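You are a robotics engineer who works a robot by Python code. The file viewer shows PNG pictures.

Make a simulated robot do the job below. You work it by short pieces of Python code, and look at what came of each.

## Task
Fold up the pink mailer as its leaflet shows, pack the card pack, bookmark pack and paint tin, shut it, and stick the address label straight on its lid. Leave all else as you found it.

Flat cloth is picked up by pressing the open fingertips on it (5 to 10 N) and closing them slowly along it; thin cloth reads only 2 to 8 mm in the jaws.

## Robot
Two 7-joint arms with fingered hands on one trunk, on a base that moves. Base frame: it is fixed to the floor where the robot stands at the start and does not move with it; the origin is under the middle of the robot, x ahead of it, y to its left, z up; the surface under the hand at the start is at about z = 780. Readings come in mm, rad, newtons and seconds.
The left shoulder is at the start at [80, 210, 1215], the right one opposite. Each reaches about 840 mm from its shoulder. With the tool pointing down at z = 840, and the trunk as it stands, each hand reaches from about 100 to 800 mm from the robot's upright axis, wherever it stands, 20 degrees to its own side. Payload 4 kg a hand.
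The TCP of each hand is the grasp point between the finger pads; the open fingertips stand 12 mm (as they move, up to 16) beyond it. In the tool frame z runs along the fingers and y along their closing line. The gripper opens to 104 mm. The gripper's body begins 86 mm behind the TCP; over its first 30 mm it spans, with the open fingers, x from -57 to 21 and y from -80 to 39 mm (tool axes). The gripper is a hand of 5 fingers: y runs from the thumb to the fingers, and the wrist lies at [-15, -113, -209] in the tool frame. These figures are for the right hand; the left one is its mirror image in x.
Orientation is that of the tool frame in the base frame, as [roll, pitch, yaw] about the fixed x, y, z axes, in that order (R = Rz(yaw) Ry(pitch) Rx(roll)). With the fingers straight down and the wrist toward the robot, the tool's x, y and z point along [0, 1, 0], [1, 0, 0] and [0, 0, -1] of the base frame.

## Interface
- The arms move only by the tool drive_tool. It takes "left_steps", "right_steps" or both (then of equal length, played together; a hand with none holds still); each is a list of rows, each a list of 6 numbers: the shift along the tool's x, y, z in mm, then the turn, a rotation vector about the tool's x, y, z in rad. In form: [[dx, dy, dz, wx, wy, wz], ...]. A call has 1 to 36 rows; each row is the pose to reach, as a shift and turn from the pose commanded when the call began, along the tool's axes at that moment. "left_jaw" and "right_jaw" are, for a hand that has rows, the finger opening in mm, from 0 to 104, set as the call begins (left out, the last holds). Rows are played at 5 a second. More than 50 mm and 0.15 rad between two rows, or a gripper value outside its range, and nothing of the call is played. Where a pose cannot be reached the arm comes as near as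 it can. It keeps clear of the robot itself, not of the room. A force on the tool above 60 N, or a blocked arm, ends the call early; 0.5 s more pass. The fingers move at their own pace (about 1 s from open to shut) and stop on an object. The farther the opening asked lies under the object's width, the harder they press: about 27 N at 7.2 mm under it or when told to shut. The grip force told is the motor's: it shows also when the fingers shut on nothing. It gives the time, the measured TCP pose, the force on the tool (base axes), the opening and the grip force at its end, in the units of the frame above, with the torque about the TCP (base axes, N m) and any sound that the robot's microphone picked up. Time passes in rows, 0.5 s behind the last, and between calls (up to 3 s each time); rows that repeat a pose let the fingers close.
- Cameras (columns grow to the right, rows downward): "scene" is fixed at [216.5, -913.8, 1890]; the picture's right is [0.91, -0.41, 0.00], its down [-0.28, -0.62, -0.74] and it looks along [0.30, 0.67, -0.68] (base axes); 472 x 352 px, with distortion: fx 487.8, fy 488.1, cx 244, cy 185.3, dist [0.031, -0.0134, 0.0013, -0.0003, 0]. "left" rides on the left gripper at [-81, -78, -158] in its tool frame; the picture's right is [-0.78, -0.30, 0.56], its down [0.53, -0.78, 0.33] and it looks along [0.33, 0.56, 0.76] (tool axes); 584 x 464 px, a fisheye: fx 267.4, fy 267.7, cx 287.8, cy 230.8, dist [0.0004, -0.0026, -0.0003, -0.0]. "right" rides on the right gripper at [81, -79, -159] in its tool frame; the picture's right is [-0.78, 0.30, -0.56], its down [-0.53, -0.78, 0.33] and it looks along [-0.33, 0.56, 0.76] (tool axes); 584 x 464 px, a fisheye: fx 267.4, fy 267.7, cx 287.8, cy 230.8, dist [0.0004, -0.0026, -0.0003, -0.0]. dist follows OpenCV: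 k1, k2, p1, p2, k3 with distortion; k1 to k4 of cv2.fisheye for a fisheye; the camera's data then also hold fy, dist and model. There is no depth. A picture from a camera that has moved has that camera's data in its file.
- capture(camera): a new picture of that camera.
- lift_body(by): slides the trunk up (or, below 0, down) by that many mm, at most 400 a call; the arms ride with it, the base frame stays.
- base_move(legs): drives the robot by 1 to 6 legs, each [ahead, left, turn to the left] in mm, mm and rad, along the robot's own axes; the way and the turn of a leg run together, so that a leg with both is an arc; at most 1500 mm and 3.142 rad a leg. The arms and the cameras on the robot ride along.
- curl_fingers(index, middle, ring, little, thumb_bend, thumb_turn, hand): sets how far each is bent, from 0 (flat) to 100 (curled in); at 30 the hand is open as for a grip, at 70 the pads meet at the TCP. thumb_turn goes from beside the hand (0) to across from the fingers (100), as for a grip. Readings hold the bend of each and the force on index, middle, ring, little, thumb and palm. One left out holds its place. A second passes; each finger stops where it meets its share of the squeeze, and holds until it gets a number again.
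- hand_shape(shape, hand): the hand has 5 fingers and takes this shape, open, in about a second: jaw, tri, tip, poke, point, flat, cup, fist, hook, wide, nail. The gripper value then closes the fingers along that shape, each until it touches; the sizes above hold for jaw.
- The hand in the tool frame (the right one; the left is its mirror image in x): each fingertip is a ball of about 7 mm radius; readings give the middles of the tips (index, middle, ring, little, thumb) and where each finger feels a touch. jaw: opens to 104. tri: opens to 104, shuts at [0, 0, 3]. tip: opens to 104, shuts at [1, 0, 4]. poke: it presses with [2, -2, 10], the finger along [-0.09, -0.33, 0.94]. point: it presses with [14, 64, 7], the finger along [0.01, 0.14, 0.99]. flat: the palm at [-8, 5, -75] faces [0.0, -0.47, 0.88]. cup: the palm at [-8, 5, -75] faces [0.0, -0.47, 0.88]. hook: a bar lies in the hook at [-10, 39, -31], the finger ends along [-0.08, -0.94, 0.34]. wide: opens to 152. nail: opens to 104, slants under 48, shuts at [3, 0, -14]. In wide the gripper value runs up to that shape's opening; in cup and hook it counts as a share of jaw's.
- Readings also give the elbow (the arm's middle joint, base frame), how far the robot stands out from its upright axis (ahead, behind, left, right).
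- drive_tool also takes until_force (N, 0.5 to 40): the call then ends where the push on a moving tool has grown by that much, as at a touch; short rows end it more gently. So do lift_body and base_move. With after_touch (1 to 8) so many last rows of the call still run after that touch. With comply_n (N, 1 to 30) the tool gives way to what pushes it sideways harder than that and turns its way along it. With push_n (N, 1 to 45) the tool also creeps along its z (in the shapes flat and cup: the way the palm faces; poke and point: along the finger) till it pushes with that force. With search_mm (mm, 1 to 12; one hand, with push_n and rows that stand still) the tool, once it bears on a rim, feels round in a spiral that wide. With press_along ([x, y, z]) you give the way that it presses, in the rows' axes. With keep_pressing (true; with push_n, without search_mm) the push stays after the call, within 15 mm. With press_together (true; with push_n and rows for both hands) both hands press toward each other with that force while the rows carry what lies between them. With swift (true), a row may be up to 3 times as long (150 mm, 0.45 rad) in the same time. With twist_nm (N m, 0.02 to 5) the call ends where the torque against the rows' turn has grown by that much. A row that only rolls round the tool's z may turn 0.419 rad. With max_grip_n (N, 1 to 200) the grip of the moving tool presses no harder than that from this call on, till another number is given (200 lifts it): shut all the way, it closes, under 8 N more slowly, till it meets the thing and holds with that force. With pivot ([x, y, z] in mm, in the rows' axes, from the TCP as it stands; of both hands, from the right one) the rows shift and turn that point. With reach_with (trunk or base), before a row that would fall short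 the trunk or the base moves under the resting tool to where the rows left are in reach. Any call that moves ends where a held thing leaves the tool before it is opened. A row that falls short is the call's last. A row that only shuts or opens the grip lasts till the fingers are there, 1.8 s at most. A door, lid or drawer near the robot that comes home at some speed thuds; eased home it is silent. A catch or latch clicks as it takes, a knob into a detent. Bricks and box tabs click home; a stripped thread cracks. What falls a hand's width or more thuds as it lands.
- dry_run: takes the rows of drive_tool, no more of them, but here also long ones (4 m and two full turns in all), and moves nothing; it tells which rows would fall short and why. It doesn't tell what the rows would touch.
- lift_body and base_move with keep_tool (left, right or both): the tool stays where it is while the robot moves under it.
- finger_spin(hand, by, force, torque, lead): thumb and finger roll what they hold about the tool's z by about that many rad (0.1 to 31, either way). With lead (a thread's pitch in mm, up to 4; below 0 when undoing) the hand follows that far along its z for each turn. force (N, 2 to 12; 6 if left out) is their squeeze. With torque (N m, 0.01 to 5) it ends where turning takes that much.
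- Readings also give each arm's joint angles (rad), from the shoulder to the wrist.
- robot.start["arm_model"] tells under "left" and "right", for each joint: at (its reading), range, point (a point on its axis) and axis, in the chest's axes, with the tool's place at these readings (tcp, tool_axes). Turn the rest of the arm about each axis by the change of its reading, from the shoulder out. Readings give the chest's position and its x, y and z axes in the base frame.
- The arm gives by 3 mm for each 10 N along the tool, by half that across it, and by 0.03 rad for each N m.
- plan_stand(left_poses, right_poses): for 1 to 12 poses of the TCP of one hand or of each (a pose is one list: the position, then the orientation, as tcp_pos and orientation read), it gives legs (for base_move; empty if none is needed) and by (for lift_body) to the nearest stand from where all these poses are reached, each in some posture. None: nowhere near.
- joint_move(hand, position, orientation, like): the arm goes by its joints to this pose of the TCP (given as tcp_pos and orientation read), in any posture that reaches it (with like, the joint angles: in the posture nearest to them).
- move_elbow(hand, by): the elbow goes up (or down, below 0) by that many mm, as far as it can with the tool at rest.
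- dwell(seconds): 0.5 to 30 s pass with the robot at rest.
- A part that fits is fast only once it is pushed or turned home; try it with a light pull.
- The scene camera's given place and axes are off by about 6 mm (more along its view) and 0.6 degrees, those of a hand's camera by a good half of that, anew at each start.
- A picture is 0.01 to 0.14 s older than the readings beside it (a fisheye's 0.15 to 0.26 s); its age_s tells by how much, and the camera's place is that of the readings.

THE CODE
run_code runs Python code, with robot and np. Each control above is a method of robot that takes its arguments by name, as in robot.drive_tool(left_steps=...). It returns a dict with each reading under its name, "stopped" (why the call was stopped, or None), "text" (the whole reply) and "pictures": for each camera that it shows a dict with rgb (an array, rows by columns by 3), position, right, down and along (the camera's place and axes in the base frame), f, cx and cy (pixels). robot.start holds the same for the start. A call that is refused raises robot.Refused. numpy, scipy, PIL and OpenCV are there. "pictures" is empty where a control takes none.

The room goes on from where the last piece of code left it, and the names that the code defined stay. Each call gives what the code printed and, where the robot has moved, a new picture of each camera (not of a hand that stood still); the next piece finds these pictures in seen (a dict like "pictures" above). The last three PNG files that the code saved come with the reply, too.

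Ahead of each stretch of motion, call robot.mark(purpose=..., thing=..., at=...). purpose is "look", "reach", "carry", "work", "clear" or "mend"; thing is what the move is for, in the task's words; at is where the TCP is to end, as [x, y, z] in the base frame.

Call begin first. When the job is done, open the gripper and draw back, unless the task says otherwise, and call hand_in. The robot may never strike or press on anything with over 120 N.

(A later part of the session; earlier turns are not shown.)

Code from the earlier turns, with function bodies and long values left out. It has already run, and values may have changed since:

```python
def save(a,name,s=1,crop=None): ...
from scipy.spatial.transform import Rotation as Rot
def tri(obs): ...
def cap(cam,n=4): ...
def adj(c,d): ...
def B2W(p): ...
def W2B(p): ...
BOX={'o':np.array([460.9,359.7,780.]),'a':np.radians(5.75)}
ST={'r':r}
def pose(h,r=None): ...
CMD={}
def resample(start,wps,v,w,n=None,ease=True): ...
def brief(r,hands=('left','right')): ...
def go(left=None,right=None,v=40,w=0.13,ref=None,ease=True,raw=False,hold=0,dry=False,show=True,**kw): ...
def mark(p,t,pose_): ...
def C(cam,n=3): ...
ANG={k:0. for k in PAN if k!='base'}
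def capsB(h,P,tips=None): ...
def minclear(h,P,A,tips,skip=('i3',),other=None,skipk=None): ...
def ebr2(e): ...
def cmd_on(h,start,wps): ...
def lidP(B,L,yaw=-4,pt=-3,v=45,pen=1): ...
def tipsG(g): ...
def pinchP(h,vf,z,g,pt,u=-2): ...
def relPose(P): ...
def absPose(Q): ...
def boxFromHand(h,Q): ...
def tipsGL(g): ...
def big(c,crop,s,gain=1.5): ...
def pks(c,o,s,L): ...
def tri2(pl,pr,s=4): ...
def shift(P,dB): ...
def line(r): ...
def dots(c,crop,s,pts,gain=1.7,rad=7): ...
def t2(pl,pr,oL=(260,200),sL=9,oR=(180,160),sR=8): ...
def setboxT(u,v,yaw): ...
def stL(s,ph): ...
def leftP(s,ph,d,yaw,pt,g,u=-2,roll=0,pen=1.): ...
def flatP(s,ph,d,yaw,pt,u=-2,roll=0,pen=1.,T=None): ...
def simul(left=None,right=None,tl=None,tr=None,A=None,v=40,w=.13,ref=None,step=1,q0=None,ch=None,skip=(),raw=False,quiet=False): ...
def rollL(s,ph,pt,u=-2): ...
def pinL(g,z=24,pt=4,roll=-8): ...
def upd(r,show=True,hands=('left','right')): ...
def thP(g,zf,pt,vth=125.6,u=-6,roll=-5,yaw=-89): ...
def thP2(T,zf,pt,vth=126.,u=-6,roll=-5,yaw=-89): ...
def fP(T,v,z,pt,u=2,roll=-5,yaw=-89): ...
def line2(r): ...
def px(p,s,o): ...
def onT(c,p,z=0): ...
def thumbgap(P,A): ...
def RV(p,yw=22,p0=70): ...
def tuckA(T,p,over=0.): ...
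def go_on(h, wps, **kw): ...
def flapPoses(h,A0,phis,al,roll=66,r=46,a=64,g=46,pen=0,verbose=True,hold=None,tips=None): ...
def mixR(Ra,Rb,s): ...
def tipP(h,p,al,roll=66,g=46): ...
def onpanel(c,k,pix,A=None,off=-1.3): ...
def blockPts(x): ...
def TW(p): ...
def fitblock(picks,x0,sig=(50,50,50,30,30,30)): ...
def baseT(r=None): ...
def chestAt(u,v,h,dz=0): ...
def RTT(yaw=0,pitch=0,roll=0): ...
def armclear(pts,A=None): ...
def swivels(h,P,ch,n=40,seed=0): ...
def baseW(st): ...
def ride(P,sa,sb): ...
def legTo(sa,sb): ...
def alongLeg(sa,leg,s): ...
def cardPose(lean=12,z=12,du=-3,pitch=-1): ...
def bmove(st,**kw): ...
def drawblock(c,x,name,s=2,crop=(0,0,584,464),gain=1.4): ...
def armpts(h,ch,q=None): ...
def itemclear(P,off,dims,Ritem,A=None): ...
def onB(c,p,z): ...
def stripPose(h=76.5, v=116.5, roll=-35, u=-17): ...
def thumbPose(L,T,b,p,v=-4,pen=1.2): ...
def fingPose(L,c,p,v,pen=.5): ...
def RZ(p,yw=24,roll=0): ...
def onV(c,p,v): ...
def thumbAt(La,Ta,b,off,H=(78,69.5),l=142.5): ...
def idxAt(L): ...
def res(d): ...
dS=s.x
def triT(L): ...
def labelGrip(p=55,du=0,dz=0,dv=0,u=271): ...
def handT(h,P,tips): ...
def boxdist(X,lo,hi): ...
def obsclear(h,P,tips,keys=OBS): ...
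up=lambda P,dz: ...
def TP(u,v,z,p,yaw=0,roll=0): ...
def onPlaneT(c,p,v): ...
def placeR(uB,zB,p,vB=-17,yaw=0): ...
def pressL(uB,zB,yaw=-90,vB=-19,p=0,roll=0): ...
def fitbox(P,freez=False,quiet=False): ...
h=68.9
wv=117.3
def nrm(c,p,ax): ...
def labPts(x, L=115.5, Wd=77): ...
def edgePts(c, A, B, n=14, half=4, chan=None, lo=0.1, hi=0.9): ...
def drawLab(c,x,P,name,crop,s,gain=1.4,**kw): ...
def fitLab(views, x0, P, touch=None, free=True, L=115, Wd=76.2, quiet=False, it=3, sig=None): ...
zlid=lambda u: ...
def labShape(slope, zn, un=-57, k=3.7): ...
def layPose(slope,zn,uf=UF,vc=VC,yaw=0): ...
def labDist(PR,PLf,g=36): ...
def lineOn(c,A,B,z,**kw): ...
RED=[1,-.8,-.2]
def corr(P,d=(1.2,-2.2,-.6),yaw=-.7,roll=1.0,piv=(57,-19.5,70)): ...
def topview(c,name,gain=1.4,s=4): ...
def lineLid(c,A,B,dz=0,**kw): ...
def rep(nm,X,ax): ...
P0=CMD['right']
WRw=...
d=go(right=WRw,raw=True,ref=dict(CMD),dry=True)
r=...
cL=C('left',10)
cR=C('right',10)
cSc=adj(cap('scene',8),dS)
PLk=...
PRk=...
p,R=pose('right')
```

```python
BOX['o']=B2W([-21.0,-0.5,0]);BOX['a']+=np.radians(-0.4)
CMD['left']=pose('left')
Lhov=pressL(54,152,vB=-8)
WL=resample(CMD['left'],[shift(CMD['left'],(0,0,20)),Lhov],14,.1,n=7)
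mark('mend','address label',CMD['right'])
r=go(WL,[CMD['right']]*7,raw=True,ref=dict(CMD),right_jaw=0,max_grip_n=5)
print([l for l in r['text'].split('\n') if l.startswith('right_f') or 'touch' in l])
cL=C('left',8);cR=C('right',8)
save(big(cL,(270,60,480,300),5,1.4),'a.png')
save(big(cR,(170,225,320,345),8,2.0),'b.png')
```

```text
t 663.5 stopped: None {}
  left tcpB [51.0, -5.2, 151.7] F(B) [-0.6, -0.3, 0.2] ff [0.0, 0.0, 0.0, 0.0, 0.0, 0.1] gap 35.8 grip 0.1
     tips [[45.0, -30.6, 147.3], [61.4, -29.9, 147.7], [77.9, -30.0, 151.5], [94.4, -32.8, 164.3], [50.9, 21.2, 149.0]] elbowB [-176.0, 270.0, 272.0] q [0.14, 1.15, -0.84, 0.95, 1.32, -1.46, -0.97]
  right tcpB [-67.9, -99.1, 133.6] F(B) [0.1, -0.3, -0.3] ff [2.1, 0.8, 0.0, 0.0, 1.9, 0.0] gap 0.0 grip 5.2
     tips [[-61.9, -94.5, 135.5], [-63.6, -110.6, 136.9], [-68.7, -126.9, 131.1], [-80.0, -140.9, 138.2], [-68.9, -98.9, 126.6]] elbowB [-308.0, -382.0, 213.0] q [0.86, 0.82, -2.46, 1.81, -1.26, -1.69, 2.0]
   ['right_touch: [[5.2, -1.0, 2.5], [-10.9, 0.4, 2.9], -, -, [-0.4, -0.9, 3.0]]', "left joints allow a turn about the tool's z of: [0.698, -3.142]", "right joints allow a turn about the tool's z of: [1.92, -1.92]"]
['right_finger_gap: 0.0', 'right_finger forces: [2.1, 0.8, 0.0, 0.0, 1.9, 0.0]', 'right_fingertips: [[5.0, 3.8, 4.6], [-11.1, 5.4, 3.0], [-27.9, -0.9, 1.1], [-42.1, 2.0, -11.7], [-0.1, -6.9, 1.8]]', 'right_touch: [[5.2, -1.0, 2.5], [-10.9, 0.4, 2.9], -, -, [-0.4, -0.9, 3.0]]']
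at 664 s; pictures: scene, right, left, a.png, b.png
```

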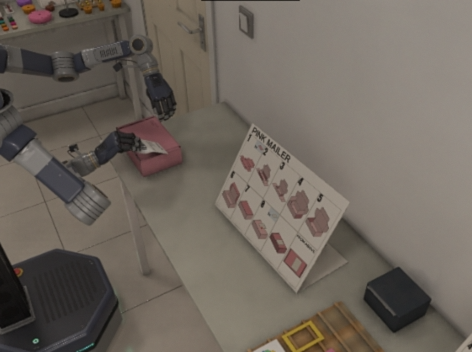

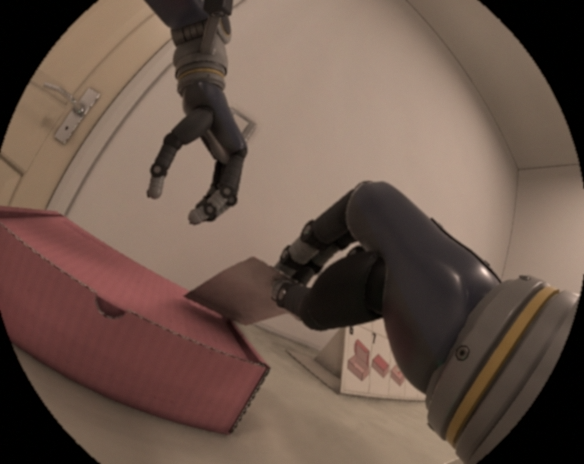

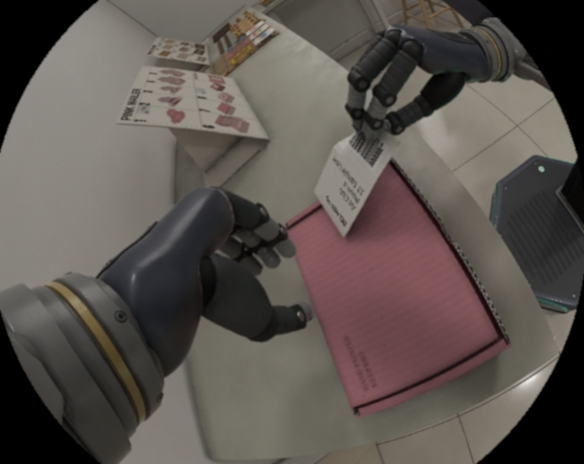

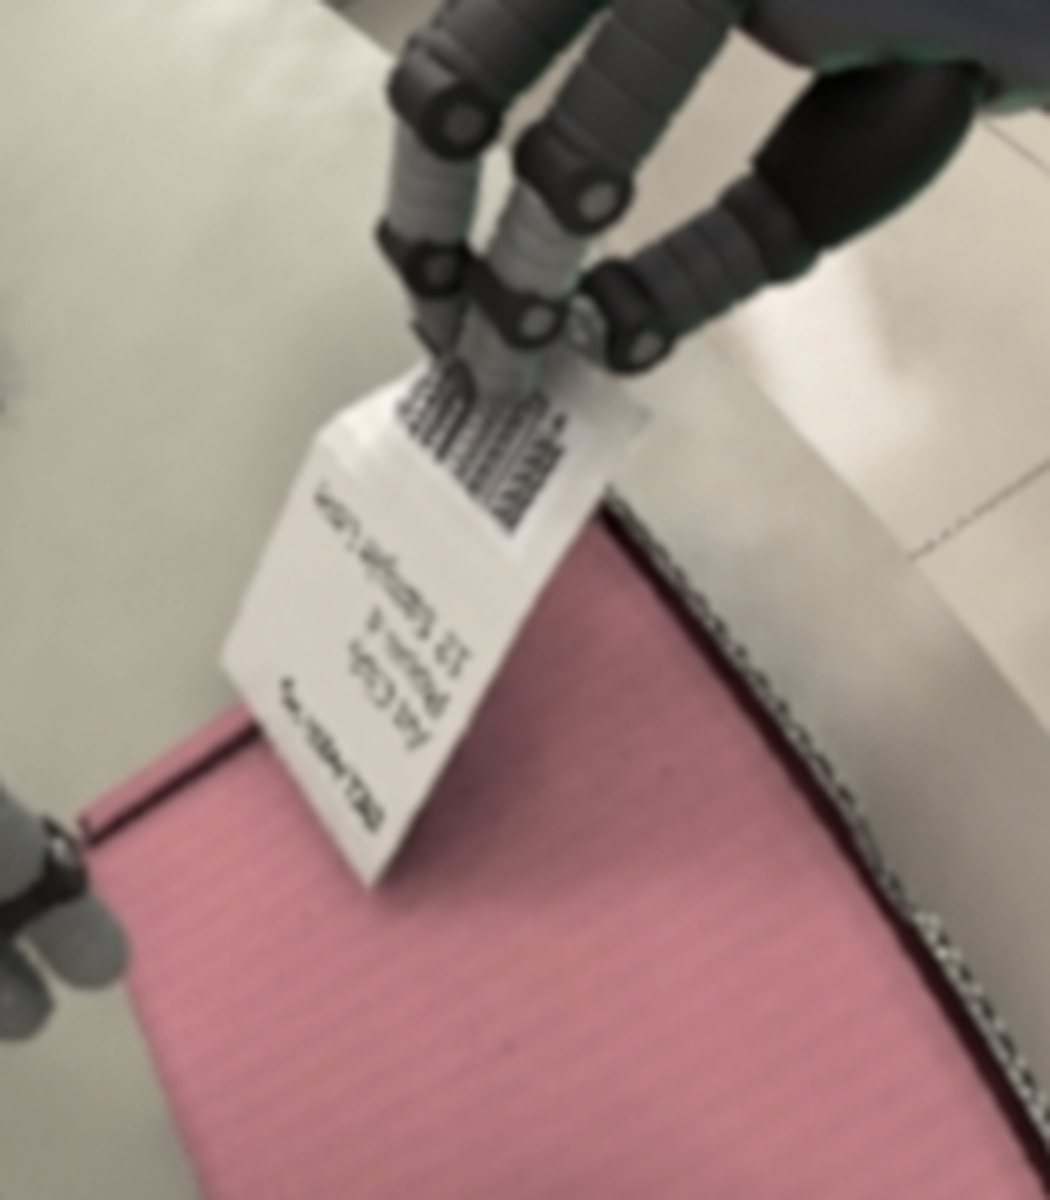

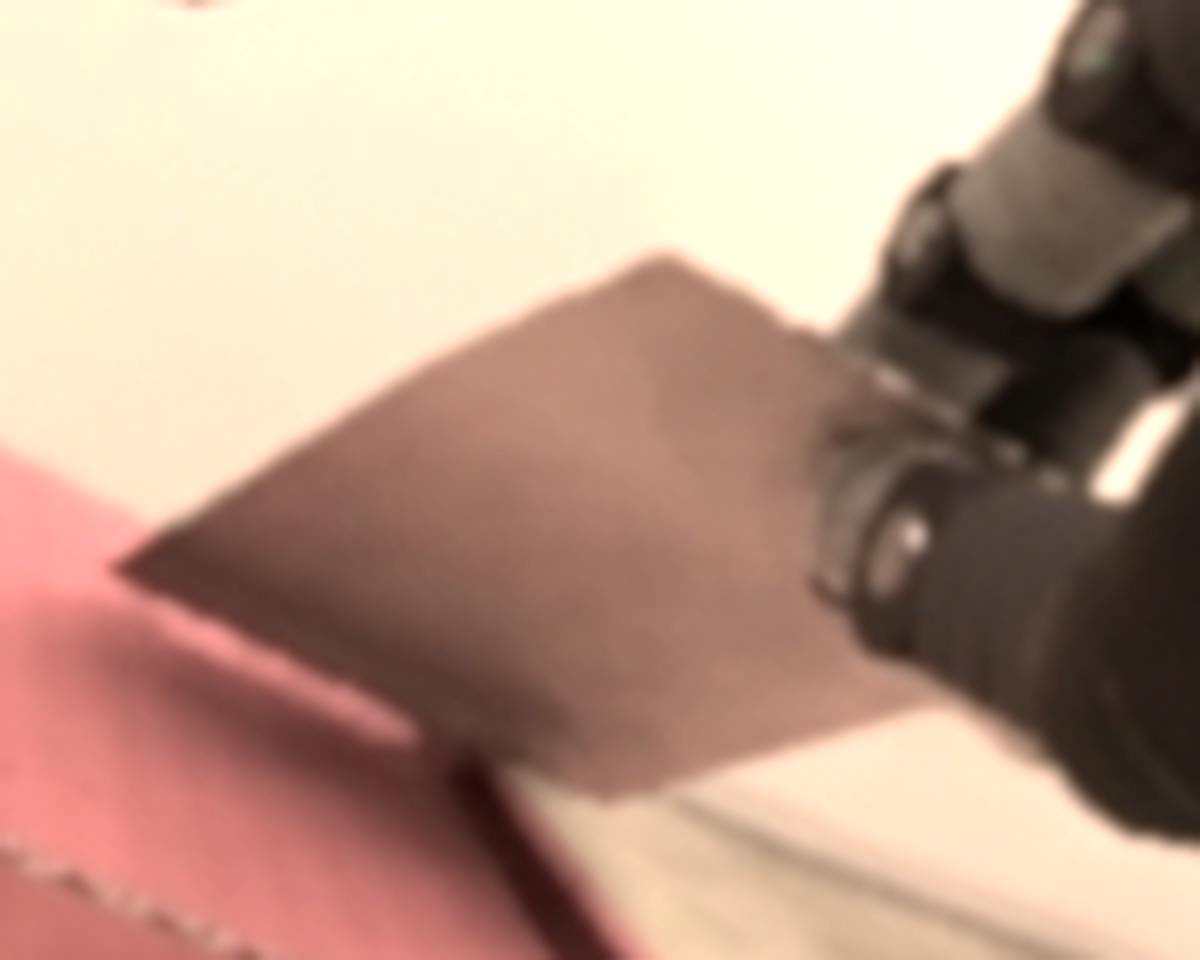

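```python
Pn=pose('right');p,R=Pn
for nm,a,b in [('near-left',(665,250),(655,412)),('j1-left',(420,365),(555,570)),('far-left',(110,570),(370,890)),('far-right',(605,803),(218,660))]:
    X,e=tri([(cR,*px(a,8,(170,225))),(cL,*px(b,5,(270,60)))]);print(nm,W2B(X).round(1),'tool',((X-p)@R).round(1),e)
TOUCH=[(5.2,-1,2.5),(-10.9,0,2.9),(-.4,-1,3)]
xs=np.array([-5,0,-5,0,9,0,10,2.])
ER3=[((0,0),(1,0),.15,.85),((1,0),(2,0),.15,.85),((2,0),(3,0),.15,.7),((3,0),(3,1),.1,.5),((2,1),(3,1),.1,.7),((0,0),(0,1),.04,.15)]
EL3=[((1,0),(2,0),.25,.85),((2,0),(3,0),.15,.85),((3,0),(3,1),.08,.6),((2,1),(3,1),.15,.85),((1,1),(2,1),.15,.85)]
ptsR=[(0,0,px((665,250),8,(170,225))),(3,0,px((110,570),8,(170,225))),(3,1,px((605,803),8,(170,225)))]
ptsL=[(0,0,px((655,412),5,(270,60))),(3,0,px((370,890),5,(270,60))),(3,1,px((218,660),5,(270,60)))]
x=fitLab([(cR,[],1,ptsR),(cL,[],1,ptsL)],xs,Pn,TOUCH,free=False,L=114.3,it=1)
x=fitLab([(cR,ER3,1,ptsR),(cL,EL3,.7,ptsL)],x[:8],Pn,TOUCH,free=False,L=114.3)
Q=W2B(Pn[0]+labPts(x[:8],x[8],x[9])@Pn[1].T);a=Q[3,0]-Q[3,1];print(Q.round(1).tolist(),'yaw',np.degrees(-a[0]/a[1]).round(2),'roll',np.degrees(a[2]/a[1]).round(2))
drawLab(cL,x[:8],Pn,'a.png',(300,115,420,250),8,gain=1.3,L=x[8],Wd=x[9])
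drawLab(cR,x[:8],Pn,'b.png',(170,225,320,345),8,gain=1.8,L=x[8],Wd=x[9])
xg=x
```

```text
near-left [-78.2 -65.  135. ] tool [ 33.6  -4.9 -11. ] [array([ 0.8, -0.2]), array([0.2, 0.5])]
j1-left [-48.9 -60.8 117.3] tool [38.5 -9.9 22.7] [array([ 2.3, -0.3]), array([0.8, 1.7])]
far-left [ 16.6 -54.   72.9] tool [ 46.7 -25.3 100.2] [array([-0.7, -0. ]), array([-0.3, -0.6])]
far-right [  24.7 -129.1   71. ] tool [-27.8 -19.2 110.6] [array([ 0., -0.]), array([0., 0.])]
numpy/_core/fromnumeric.py:3860: RuntimeWarning: Mean of empty slice.
  return _methods._mean(a, axis=axis, dtype=dtype,
numpy/_core/_methods.py:144: RuntimeWarning: invalid value encountered in scalar divide
  ret = ret.dtype.type(ret / rcount)
x [ -4.   -1.1  -5.   -2.4   8.1  -4.9  18.5   1.6 114.3  76.2] rms nan rest [ 0.5 -0.4 -1.2 -0.1  0.4 -0.3 -0.6  0.9  0.3 -0.5 -0.1 -0.3 -0.6 -0.2
 -0. ]
x [ -3.9  -1.4  -5.5   5.4   7.5  -5.2   8.3  -2.4 114.3  76.2] rms 0.23 rest [ 0.5 -0.4 -1.2 -0.1  0.2 -0.1 -0.2  0.6 -0.3  0.  -0.3  0.  -2.4 -1.8
 -1.8]
[[[-77.6, -64.9, 135.1], [-69.6, -140.7, 133.5]], [[-44.3, -61.0, 116.9], [-36.4, -136.8, 115.4]], [[-14.0, -57.4, 94.1], [-6.1, -133.2, 92.6]], [[17.2, -53.7, 72.6], [25.2, -129.4, 71.1]]] yaw 6.04 roll 1.16
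at 664 s; pictures: a.png, b.png
```

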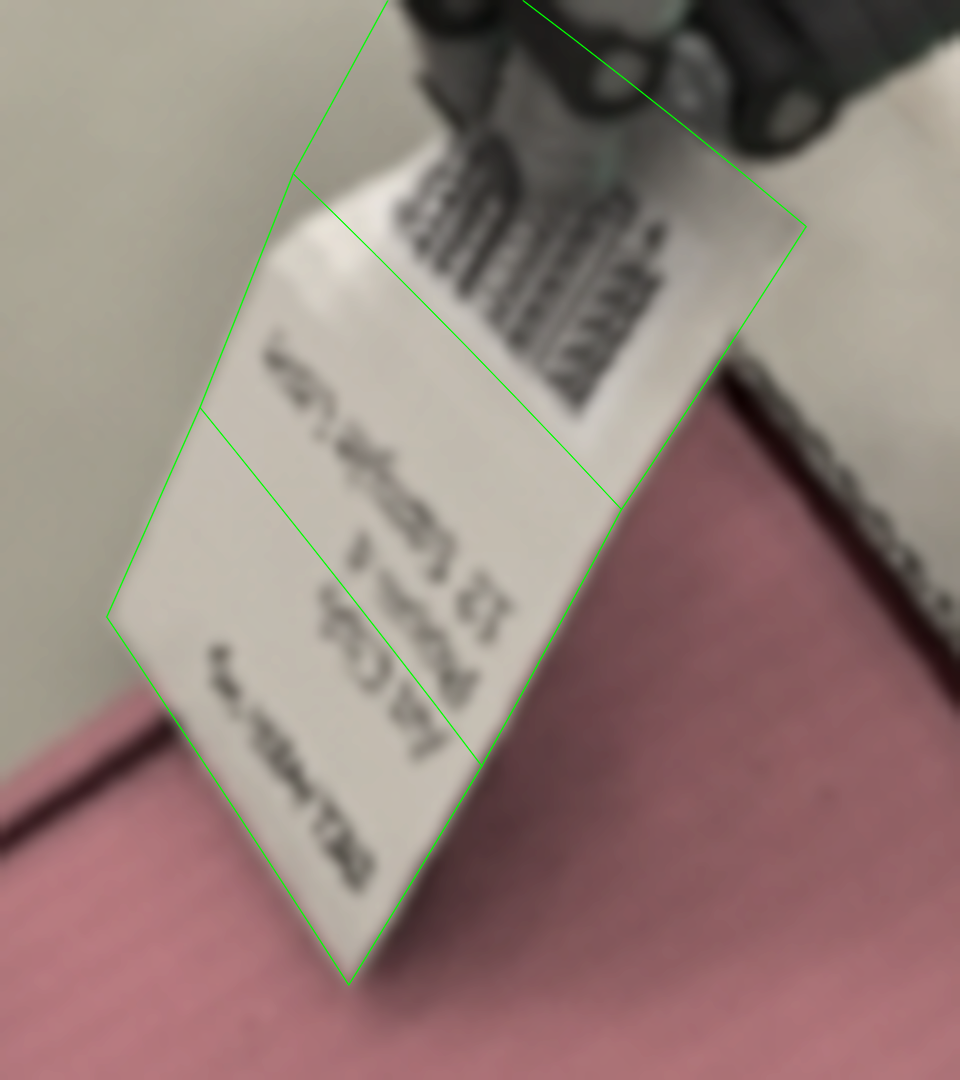

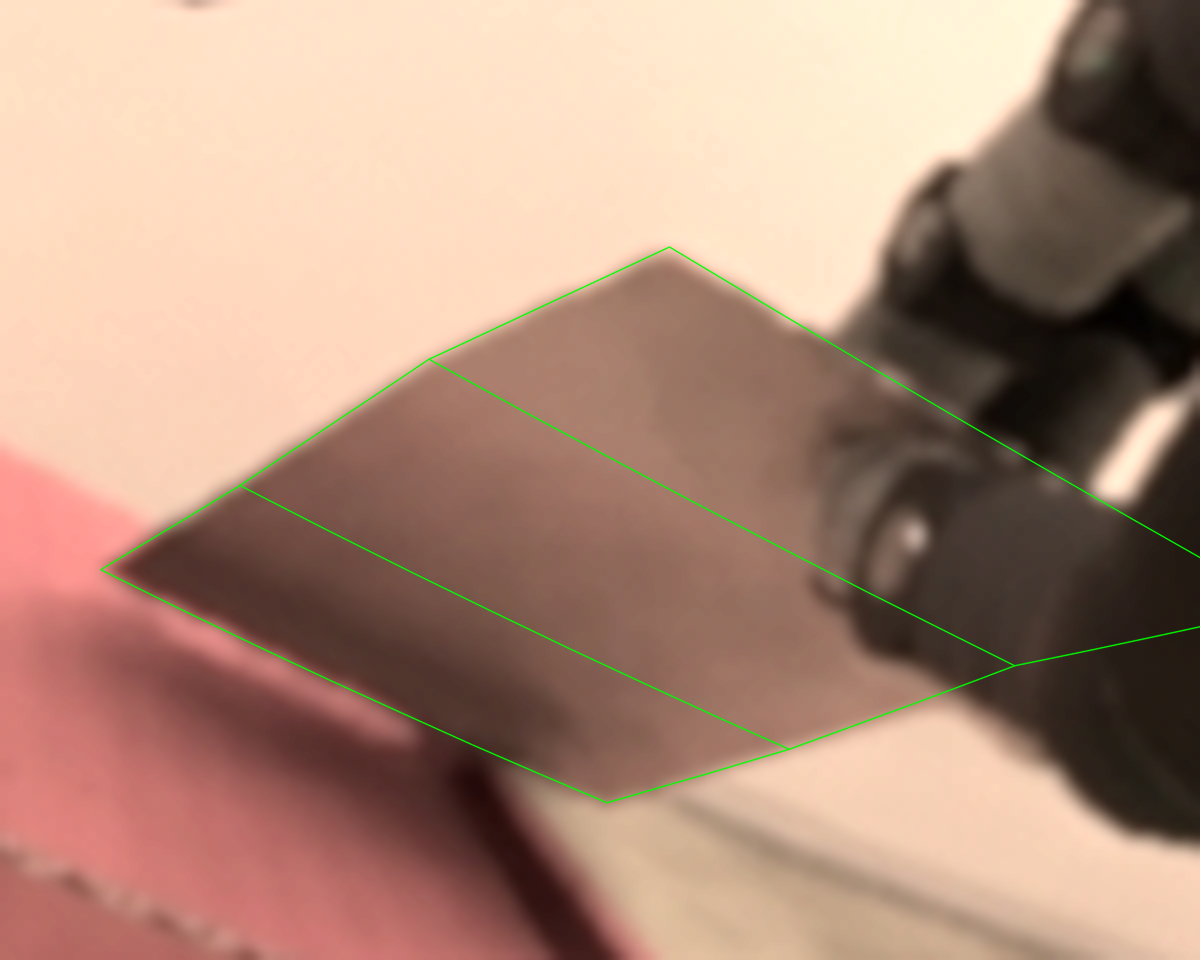

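```python
XL=xg.copy();RL=Rot.from_rotvec(np.radians(XL[3:6])).as_matrix();pL=XL[:3].copy();ls=XL[8]/3
tipsHold=np.array(ST['r']['right_fingertips'])
Ppre=layPose(22,144,uf=57.5,vc=-20.5)[0]
P0=CMD['right']
W1=(shift(P0,(2,2,17))[0],mixR(P0[1],Ppre[1],.35))
W2=(shift(((P0[0]+Ppre[0])/2,0),(0,0,14))[0],mixR(P0[1],Ppre[1],.8))
S=resample(P0,[W1,W2,Ppre],16,.06)
for a in S:
    Q=W2B(a[0]+labPts(np.r_[XL[:6],16,3.5],XL[8],XL[9])@a[1].T);print(W2B(a[0]).round(1),Q[3].round().tolist(),minclear('right',a,ANG,tipsHold,other=capsB('left',pose('left'),tipsGL(36))))
d=go(right=S,raw=True,ref=dict(CMD),dry=True)
if 'every row' in d['text']:
    mark('mend','address label',Ppre)
    r=go(right=S,raw=True,ref=dict(CMD))
    print([l for l in r['text'].split('\n') if l.startswith('right_f') or 'touch' in l])
    cL=C('left',8);cR=C('right',8);Pn=pose('right')
    drawLab(cL,np.r_[XL[:6],16,3.5],Pn,'a.png',(275,170,520,425),5,gain=1.3,L=XL[8],Wd=XL[9])
    drawLab(cR,np.r_[XL[:6],16,3.5],Pn,'b.png',(10,240,400,464),4,gain=1.7,L=XL[8],Wd=XL[9])
```

```text
[-65.  -98.9 140.3] [[12.0, -55.0, 70.0], [19.0, -131.0, 68.0]] (53, 'rR:t2')
[-61.9 -92.9 150.2] [[19.0, -52.0, 82.0], [24.0, -128.0, 81.0]] (62, 'L:t2')
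[-56.2 -79.  151.1] [[26.0, -39.0, 84.0], [30.0, -116.0, 84.0]] (62, 'L:t2')
[-50.6 -65.1 152. ] [[34.0, -27.0, 86.0], [36.0, -103.0, 86.0]] (62, 'L:t2')
[-44.8 -51.3 150.9] [[41.0, -15.0, 86.0], [42.0, -91.0, 86.0]] (60, 'F:t1')
[-38.9 -37.8 148.1] [[48.0, -2.0, 84.0], [49.0, -78.0, 84.0]] (54, 'hand')
[-33.  -24.2 145.3] [[54.0, 11.0, 82.0], [55.0, -65.0, 82.0]] (51, 'F:t1')
[-30.1 -17.5 143.9] [[58.0, 18.0, 81.0], [58.0, -59.0, 81.0]] (48, 'L:t1')
8 rows: every row is in reach
right fingertips at the last pose, as now bent (base frame): [[456.0, 505.0, 927.0], [455.0, 489.0, 929.0], [450.0, 473.0, 923.0], [438.0, 459.0, 928.0], [451.0, 501.0, 917.0]]
t 665.6 stopped: None {}
  right tcpB [-31.1, -17.1, 145.3] F(B) [-0.4, -0.4, 0.0] ff [2.2, 1.0, 0.0, 0.1, 2.9, 0.0] gap 0.0 grip 5.2
     tips [[-25.5, -12.5, 147.2], [-26.8, -28.1, 148.5], [-34.6, -44.7, 142.9], [-48.1, -57.2, 148.7], [-30.6, -17.5, 137.1]] elbowB [-298.0, -285.0, 159.0] q [0.42, 0.57, -1.95, 1.49, -1.37, -1.68, 1.86]
   ['right_touch: [[4.9, -1.6, 2.9], [-11.2, -1.6, 2.4], -, -, [-0.2, -2.4, 2.8]]', "right joints allow a turn about the tool's z of: [1.571, -2.618]"]
['right_finger_gap: 0.0', 'right_finger forces: [2.2, 1.0, 0.0, 0.1, 2.9, 0.0]', 'right_fingertips: [[5.5, 3.0, 4.1], [-10.1, 5.2, 4.6], [-27.9, -0.9, 1.1], [-42.1, 2.0, -11.7], [-0.7, -7.7, 2.8]]', 'right_touch: [[4.9, -1.6, 2.9], [-11.2, -1.6, 2.4], -, -, [-0.2, -2.4, 2.8]]']
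at 666 s; pictures: scene, right, a.png, b.png
```

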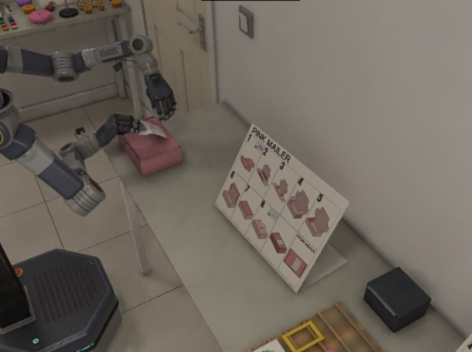

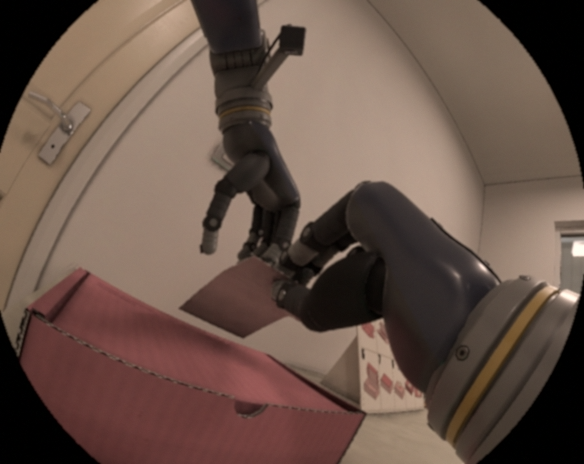

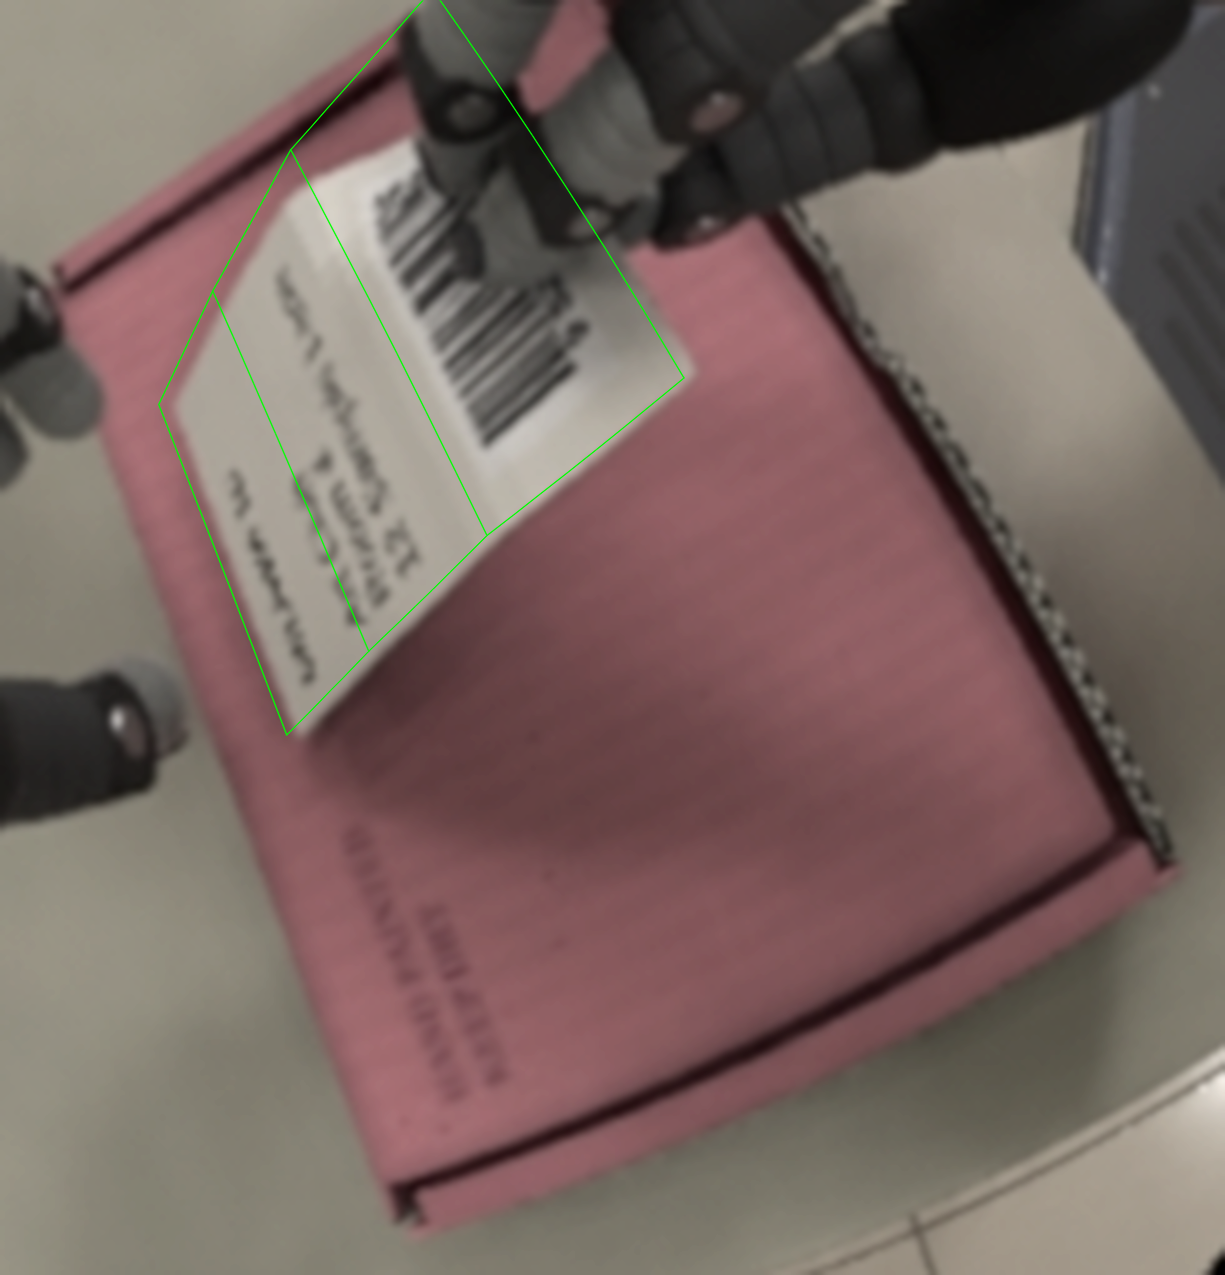

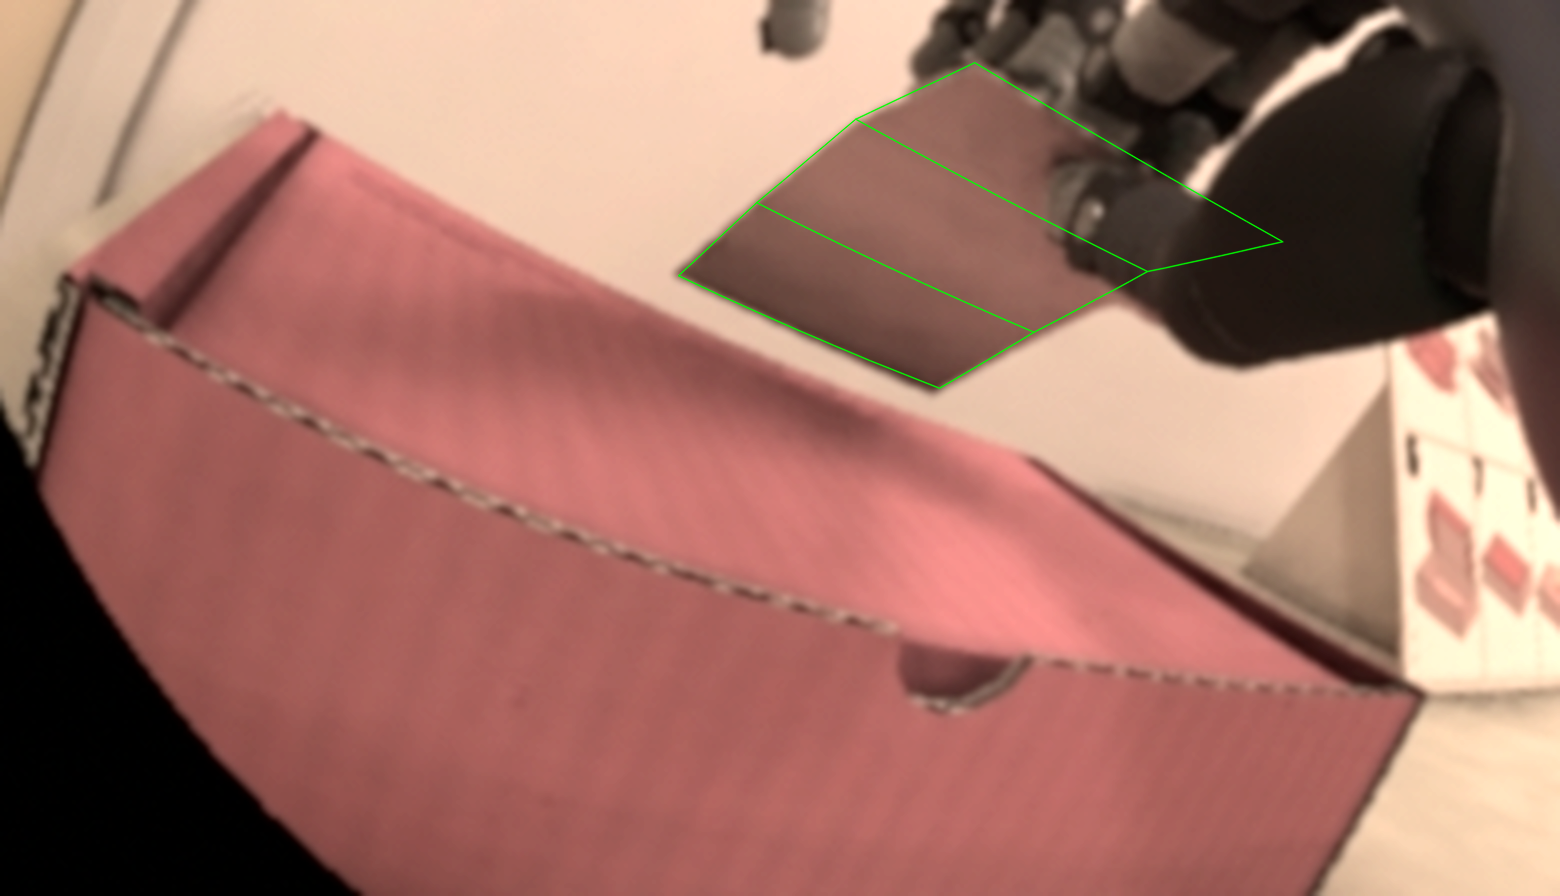

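```python
def boxlines(c):
    rep('left wall',lineOn(c,(-70,wv+2,h),(70,wv+2,h),h,n=12,half=4,chan=RED),1)
    rep('right wall',lineOn(c,(0,-wv+2,h),(70,-wv+2,h),h,n=12,half=4,chan=RED),1)
    rep('back',lineOn(c,(78,20,69.5),(78,105,69.5),69.5,n=12,half=4,chan=RED),0)
boxlines(cL)
PRk=[(cR,X,px(p_,4,(10,240))) for X,p_ in [((-74.6,wv,h),(66,272)),((74.6,wv,h),(280,110)),((-74.6,-wv,h),(1427,695))]]
fitbox(PRk,True)
TOUCH=[(4.9,-1.6,2.9),(-11.2,-1.2,2.4),(-.2,-2.2,2.8)]
xs=np.r_[XL[:6],16,3.5]
EL4=[((1,0),(2,0),.15,.85),((2,0),(3,0),.15,.85),((3,0),(3,1),.08,.92),((2,1),(3,1),.15,.85),((1,1),(2,1),.5,.85),((0,0),(1,0),.1,.85),((0,0),(0,1),.03,.2)]
ER4=[((0,0),(1,0),.15,.6),((1,0),(2,0),.15,.85),((2,0),(3,0),.15,.85),((3,0),(3,1),.08,.92),((2,1),(3,1),.15,.8),((1,1),(2,1),.6,.9)]
for views in ([(cR,ER4,1,[])],[(cL,EL4,1,[])],[(cR,ER4,1,[]),(cL,EL4,1,[])]):
    x=fitLab(views,xs,Pn,TOUCH,free=False,L=114.3,sig=[10,10,10,5,5,5,3,3])
    Q=W2B(Pn[0]+labPts(x[:8],x[8],x[9])@Pn[1].T);a=Q[3,0]-Q[3,1];print(Q.mean(1).round(1).tolist(),'yaw',np.degrees(-a[0]/a[1]).round(2),'roll',np.degrees(a[2]/a[1]).round(2))
print('lab',t2((698,372),(975,62),(275,170),5,(10,240),4),t2((300,738),(678,274),(275,170),5,(10,240),4),t2((172,408),(934,394),(275,170),5,(10,240),4))
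```

```text
left wall yaw 0.21 at [1.000e-01 1.178e+02] sd 0.1
right wall yaw 0.25 at [  35.2 -117.1] sd 0.1
back yaw 0.24 at [77.2 62.5] sd 0.07
[ 0.81  0.14  0.27 -0.2 ] [[-0.3, 0.0], [0.1, 0.6], [0.1, -0.9]]
x [ -4.7  -0.4  -5.8   7.9   8.2  -3.6  15.    1.8 114.3  76.2] rms 0.27 rest [-0.8  0.2  0.4]
[[-37.4, -20.9, 146.4], [-2.6, -20.4, 130.8], [26.9, -19.6, 106.8], [55.7, -18.8, 81.8]] yaw -0.01 roll 1.95
x [ -2.6  -0.4  -8.4   7.    7.5  -3.3  15.    2.3 114.3  76.2] rms 0.2 rest [-0.8  0.1  0.4]
[[-39.6, -18.5, 147.2], [-4.6, -18.5, 132.1], [25.4, -18.1, 108.5], [54.3, -17.6, 83.8]] yaw -0.7 roll 1.89
x [ -3.6  -1.1  -7.6   8.4   7.7  -4.3  13.5   1.7 114.3  76.2] rms 0.29 rest [-2.1 -0.9 -0.9]
[[-39.1, -19.5, 146.2], [-4.5, -19.3, 130.3], [25.4, -18.9, 106.7], [54.6, -18.5, 82.3]] yaw -0.18 roll 1.19
lab (array([-39.1,  18.5, 145.2]), [array([0. , 0.3]), array([0.4, 0.1])]) (array([54.3, 19.3, 83.3]), [array([-0.1, -0.6]), array([-0.5, -0.2])]) (array([ 54.9, -56.7,  80.8]), [array([0., 0.]), array([0., 0.])])
at 666 s; pictures: none, as the robot has not moved
```

```python
XL=x.copy();RL=Rot.from_rotvec(np.radians(XL[3:6])).as_matrix();pL=XL[:3].copy();ls=XL[8]/3
tipsHold=np.array(ST['r']['right_fingertips'])
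dR=CMD['right'][1]@Pn[1].T;dp=CMD['right'][0]-Pn[0];print(dp.round(1),np.degrees(Rot.from_matrix(dR).as_rotvec()).round(2))
def cmdOf(P): return (P[0]+dp*.7,dR@P[1])
sch=[(23,141.5),(23,138),(23,134.5),(23,129.5),(23,123.5),(23.5,117),(24.5,111),(26,106),(28,102),(29.5,99.5),(30.5,98)]
WR=[cmdOf(layPose(*s_,uf=57.6,vc=-19.8,yaw=.25)[0]) for s_ in sch]
Pfin=WR[-1]
Lnear=pressL(36,102,vB=-20)
WL=resample(CMD['left'],[Lnear],5,.1,n=len(WR),ease=True)
for a,b in zip(WR,WL): print(W2B(a[0]).round(1),minclear('right',a,ANG,tipsHold),W2B(b[0]).round(1),minclear('left',b,ANG,tipsGL(36),other=capsB('right',a,tipsHold)))
d=go(WL,WR,raw=True,ref=dict(CMD),dry=True)
if 'every row' in d['text']:
    mark('mend','address label',Pfin)
    r=go(WL,WR,raw=True,ref=dict(CMD))
    print([l for l in r['text'].split('\n') if l.startswith('right_f') or 'touch' in l])
    cL=C('left',8);cR=C('right',8)
    topview(cL,'a.png')
    save(big(cR,(120,200,380,400),5,1.7),'b.png')
    boxlines(cL)
    rep('lab far',lineLid(cL,(57,-50),(57,-14),n=8,half=4),0)
    rep('lab left',lineLid(cL,(56,19.5),(25,19.5),n=8,half=4),1)
    rep('lab right',lineLid(cL,(42,-56.5),(22,-56.5),n=8,half=4),1)
```

```text
[ 1.  -0.2 -1.4] [-0.08  0.16  0.1 ]
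[-26.4 -17.6 139.8] (44, 'L:t1') [ 50.4  -8.6 153.5] (45, 'hand')
[-26.4 -17.6 136.3] (41, 'L:t1') [ 48.6  -9.8 148.5] (43, 'hand')
[-26.4 -17.6 132.8] (37, 'L:t1') [ 46.8 -11.  143.5] (42, 'hand')
[-30.2 -17.6 127.8] (33, 'F:t1') [ 45.  -12.2 138.5] (44, 'hand')
[-34.2 -17.6 121.8] (28, 'F:t1') [ 43.2 -13.4 133.5] (46, 'hand')
[-37.6 -17.6 115.2] (24, 'F:t1') [ 41.4 -14.6 128.5] (45, 'L:m3')
[-40.  -17.6 109.1] (18, 'L:t2') [ 39.6 -15.8 123.5] (40, 'L:m3')
[-41.3 -17.6 103.9] (14, 'L:t2') [ 37.8 -17.  118.5] (35, 'L:m3')
[-41.8 -17.6  99.6] (10, 'L:t2') [ 36.  -18.2 113.5] (30, 'L:m3')
[-41.8 -17.6  96.9] (8, 'L:t2') [ 34.2 -19.4 108.5] (25, 'L:m3')
[-41.7 -17.6  95.2] (7, 'L:t2') [ 33.3 -20.  106. ] (23, 'L:m3')
11 rows: every row is in reach
left fingertips at the last pose, as now bent (base frame): [[512.0, 481.0, 877.0], [528.0, 483.0, 877.0], [544.0, 485.0, 881.0], [561.0, 484.0, 893.0], [512.0, 533.0, 879.0]]
right fingertips at the last pose, as now bent (base frame): [[444.0, 505.0, 877.0], [444.0, 488.0, 878.0], [439.0, 471.0, 875.0], [427.0, 458.0, 882.0], [438.0, 499.0, 867.0]]
t 669.0 stopped: None {}
  left tcpB [34.5, -18.3, 100.2] F(B) [0.6, 0.1, 1.2] ff [0.0, 0.1, 0.0, 0.0, 0.0, 0.0] gap 35.8 grip 0.0
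     tips [[28.5, -43.6, 95.8], [44.9, -42.9, 96.2], [61.4, -43.0, 99.9], [77.9, -45.9, 112.7], [34.5, 8.2, 97.5]] elbowB [-191.0, 270.0, 246.0] q [0.15, 1.04, -0.9, 0.99, 1.29, -1.38, -0.98]
  right tcpB [-42.7, -17.6, 95.9] F(B) [0.8, 0.3, 0.1] ff [2.3, 1.0, 0.1, 0.0, 2.9, 0.1] gap 0.0 grip 5.3
     tips [[-37.0, -12.8, 97.2], [-38.0, -28.5, 98.9], [-46.0, -45.3, 94.5], [-58.6, -57.8, 101.9], [-43.1, -18.2, 87.7]] elbowB [-314.0, -287.0, 151.0] q [0.45, 0.52, -2.01, 1.43, -1.33, -1.66, 1.9]
   ['right_touch: [[4.8, -1.5, 3.1], [-11.1, -1.2, 2.8], -, -, [0.3, -1.4, 3.4]]', "left joints allow a turn about the tool's z of: [0.698, -3.316]", "right joints allow a turn about the tool's z of: [1.571, -5.236]"]
['right_finger_gap: 0.0', 'right_finger forces: [2.3, 1.0, 0.1, 0.0, 2.9, 0.1]', 'right_fingertips: [[5.5, 3.0, 4.1], [-10.1, 5.2, 4.6], [-27.9, -0.9, 1.1], [-42.1, 2.0, -11.7], [-0.7, -7.7, 2.8]]', 'right_touch: [[4.8, -1.5, 3.1], [-11.1, -1.2, 2.8], -, -, [0.3, -1.4, 3.4]]']
left wall yaw 0.09 at [ -0.  117.5] sd 0.08
right wall yaw 3.17 at [  34.8 -114.8] sd 1.02
back yaw 0.12 at [76.9 62.5] sd 0.06
lab far yaw -0.06 at [ 59.7 -32.5] sd 0.04
lab left yaw 0.32 at [40.6 19. ] sd 0.03
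lab right yaw 23.00 at [ 31.9 -55.9] sd 1.05
at 669 s; pictures: scene, right, left, a.png, b.png
```

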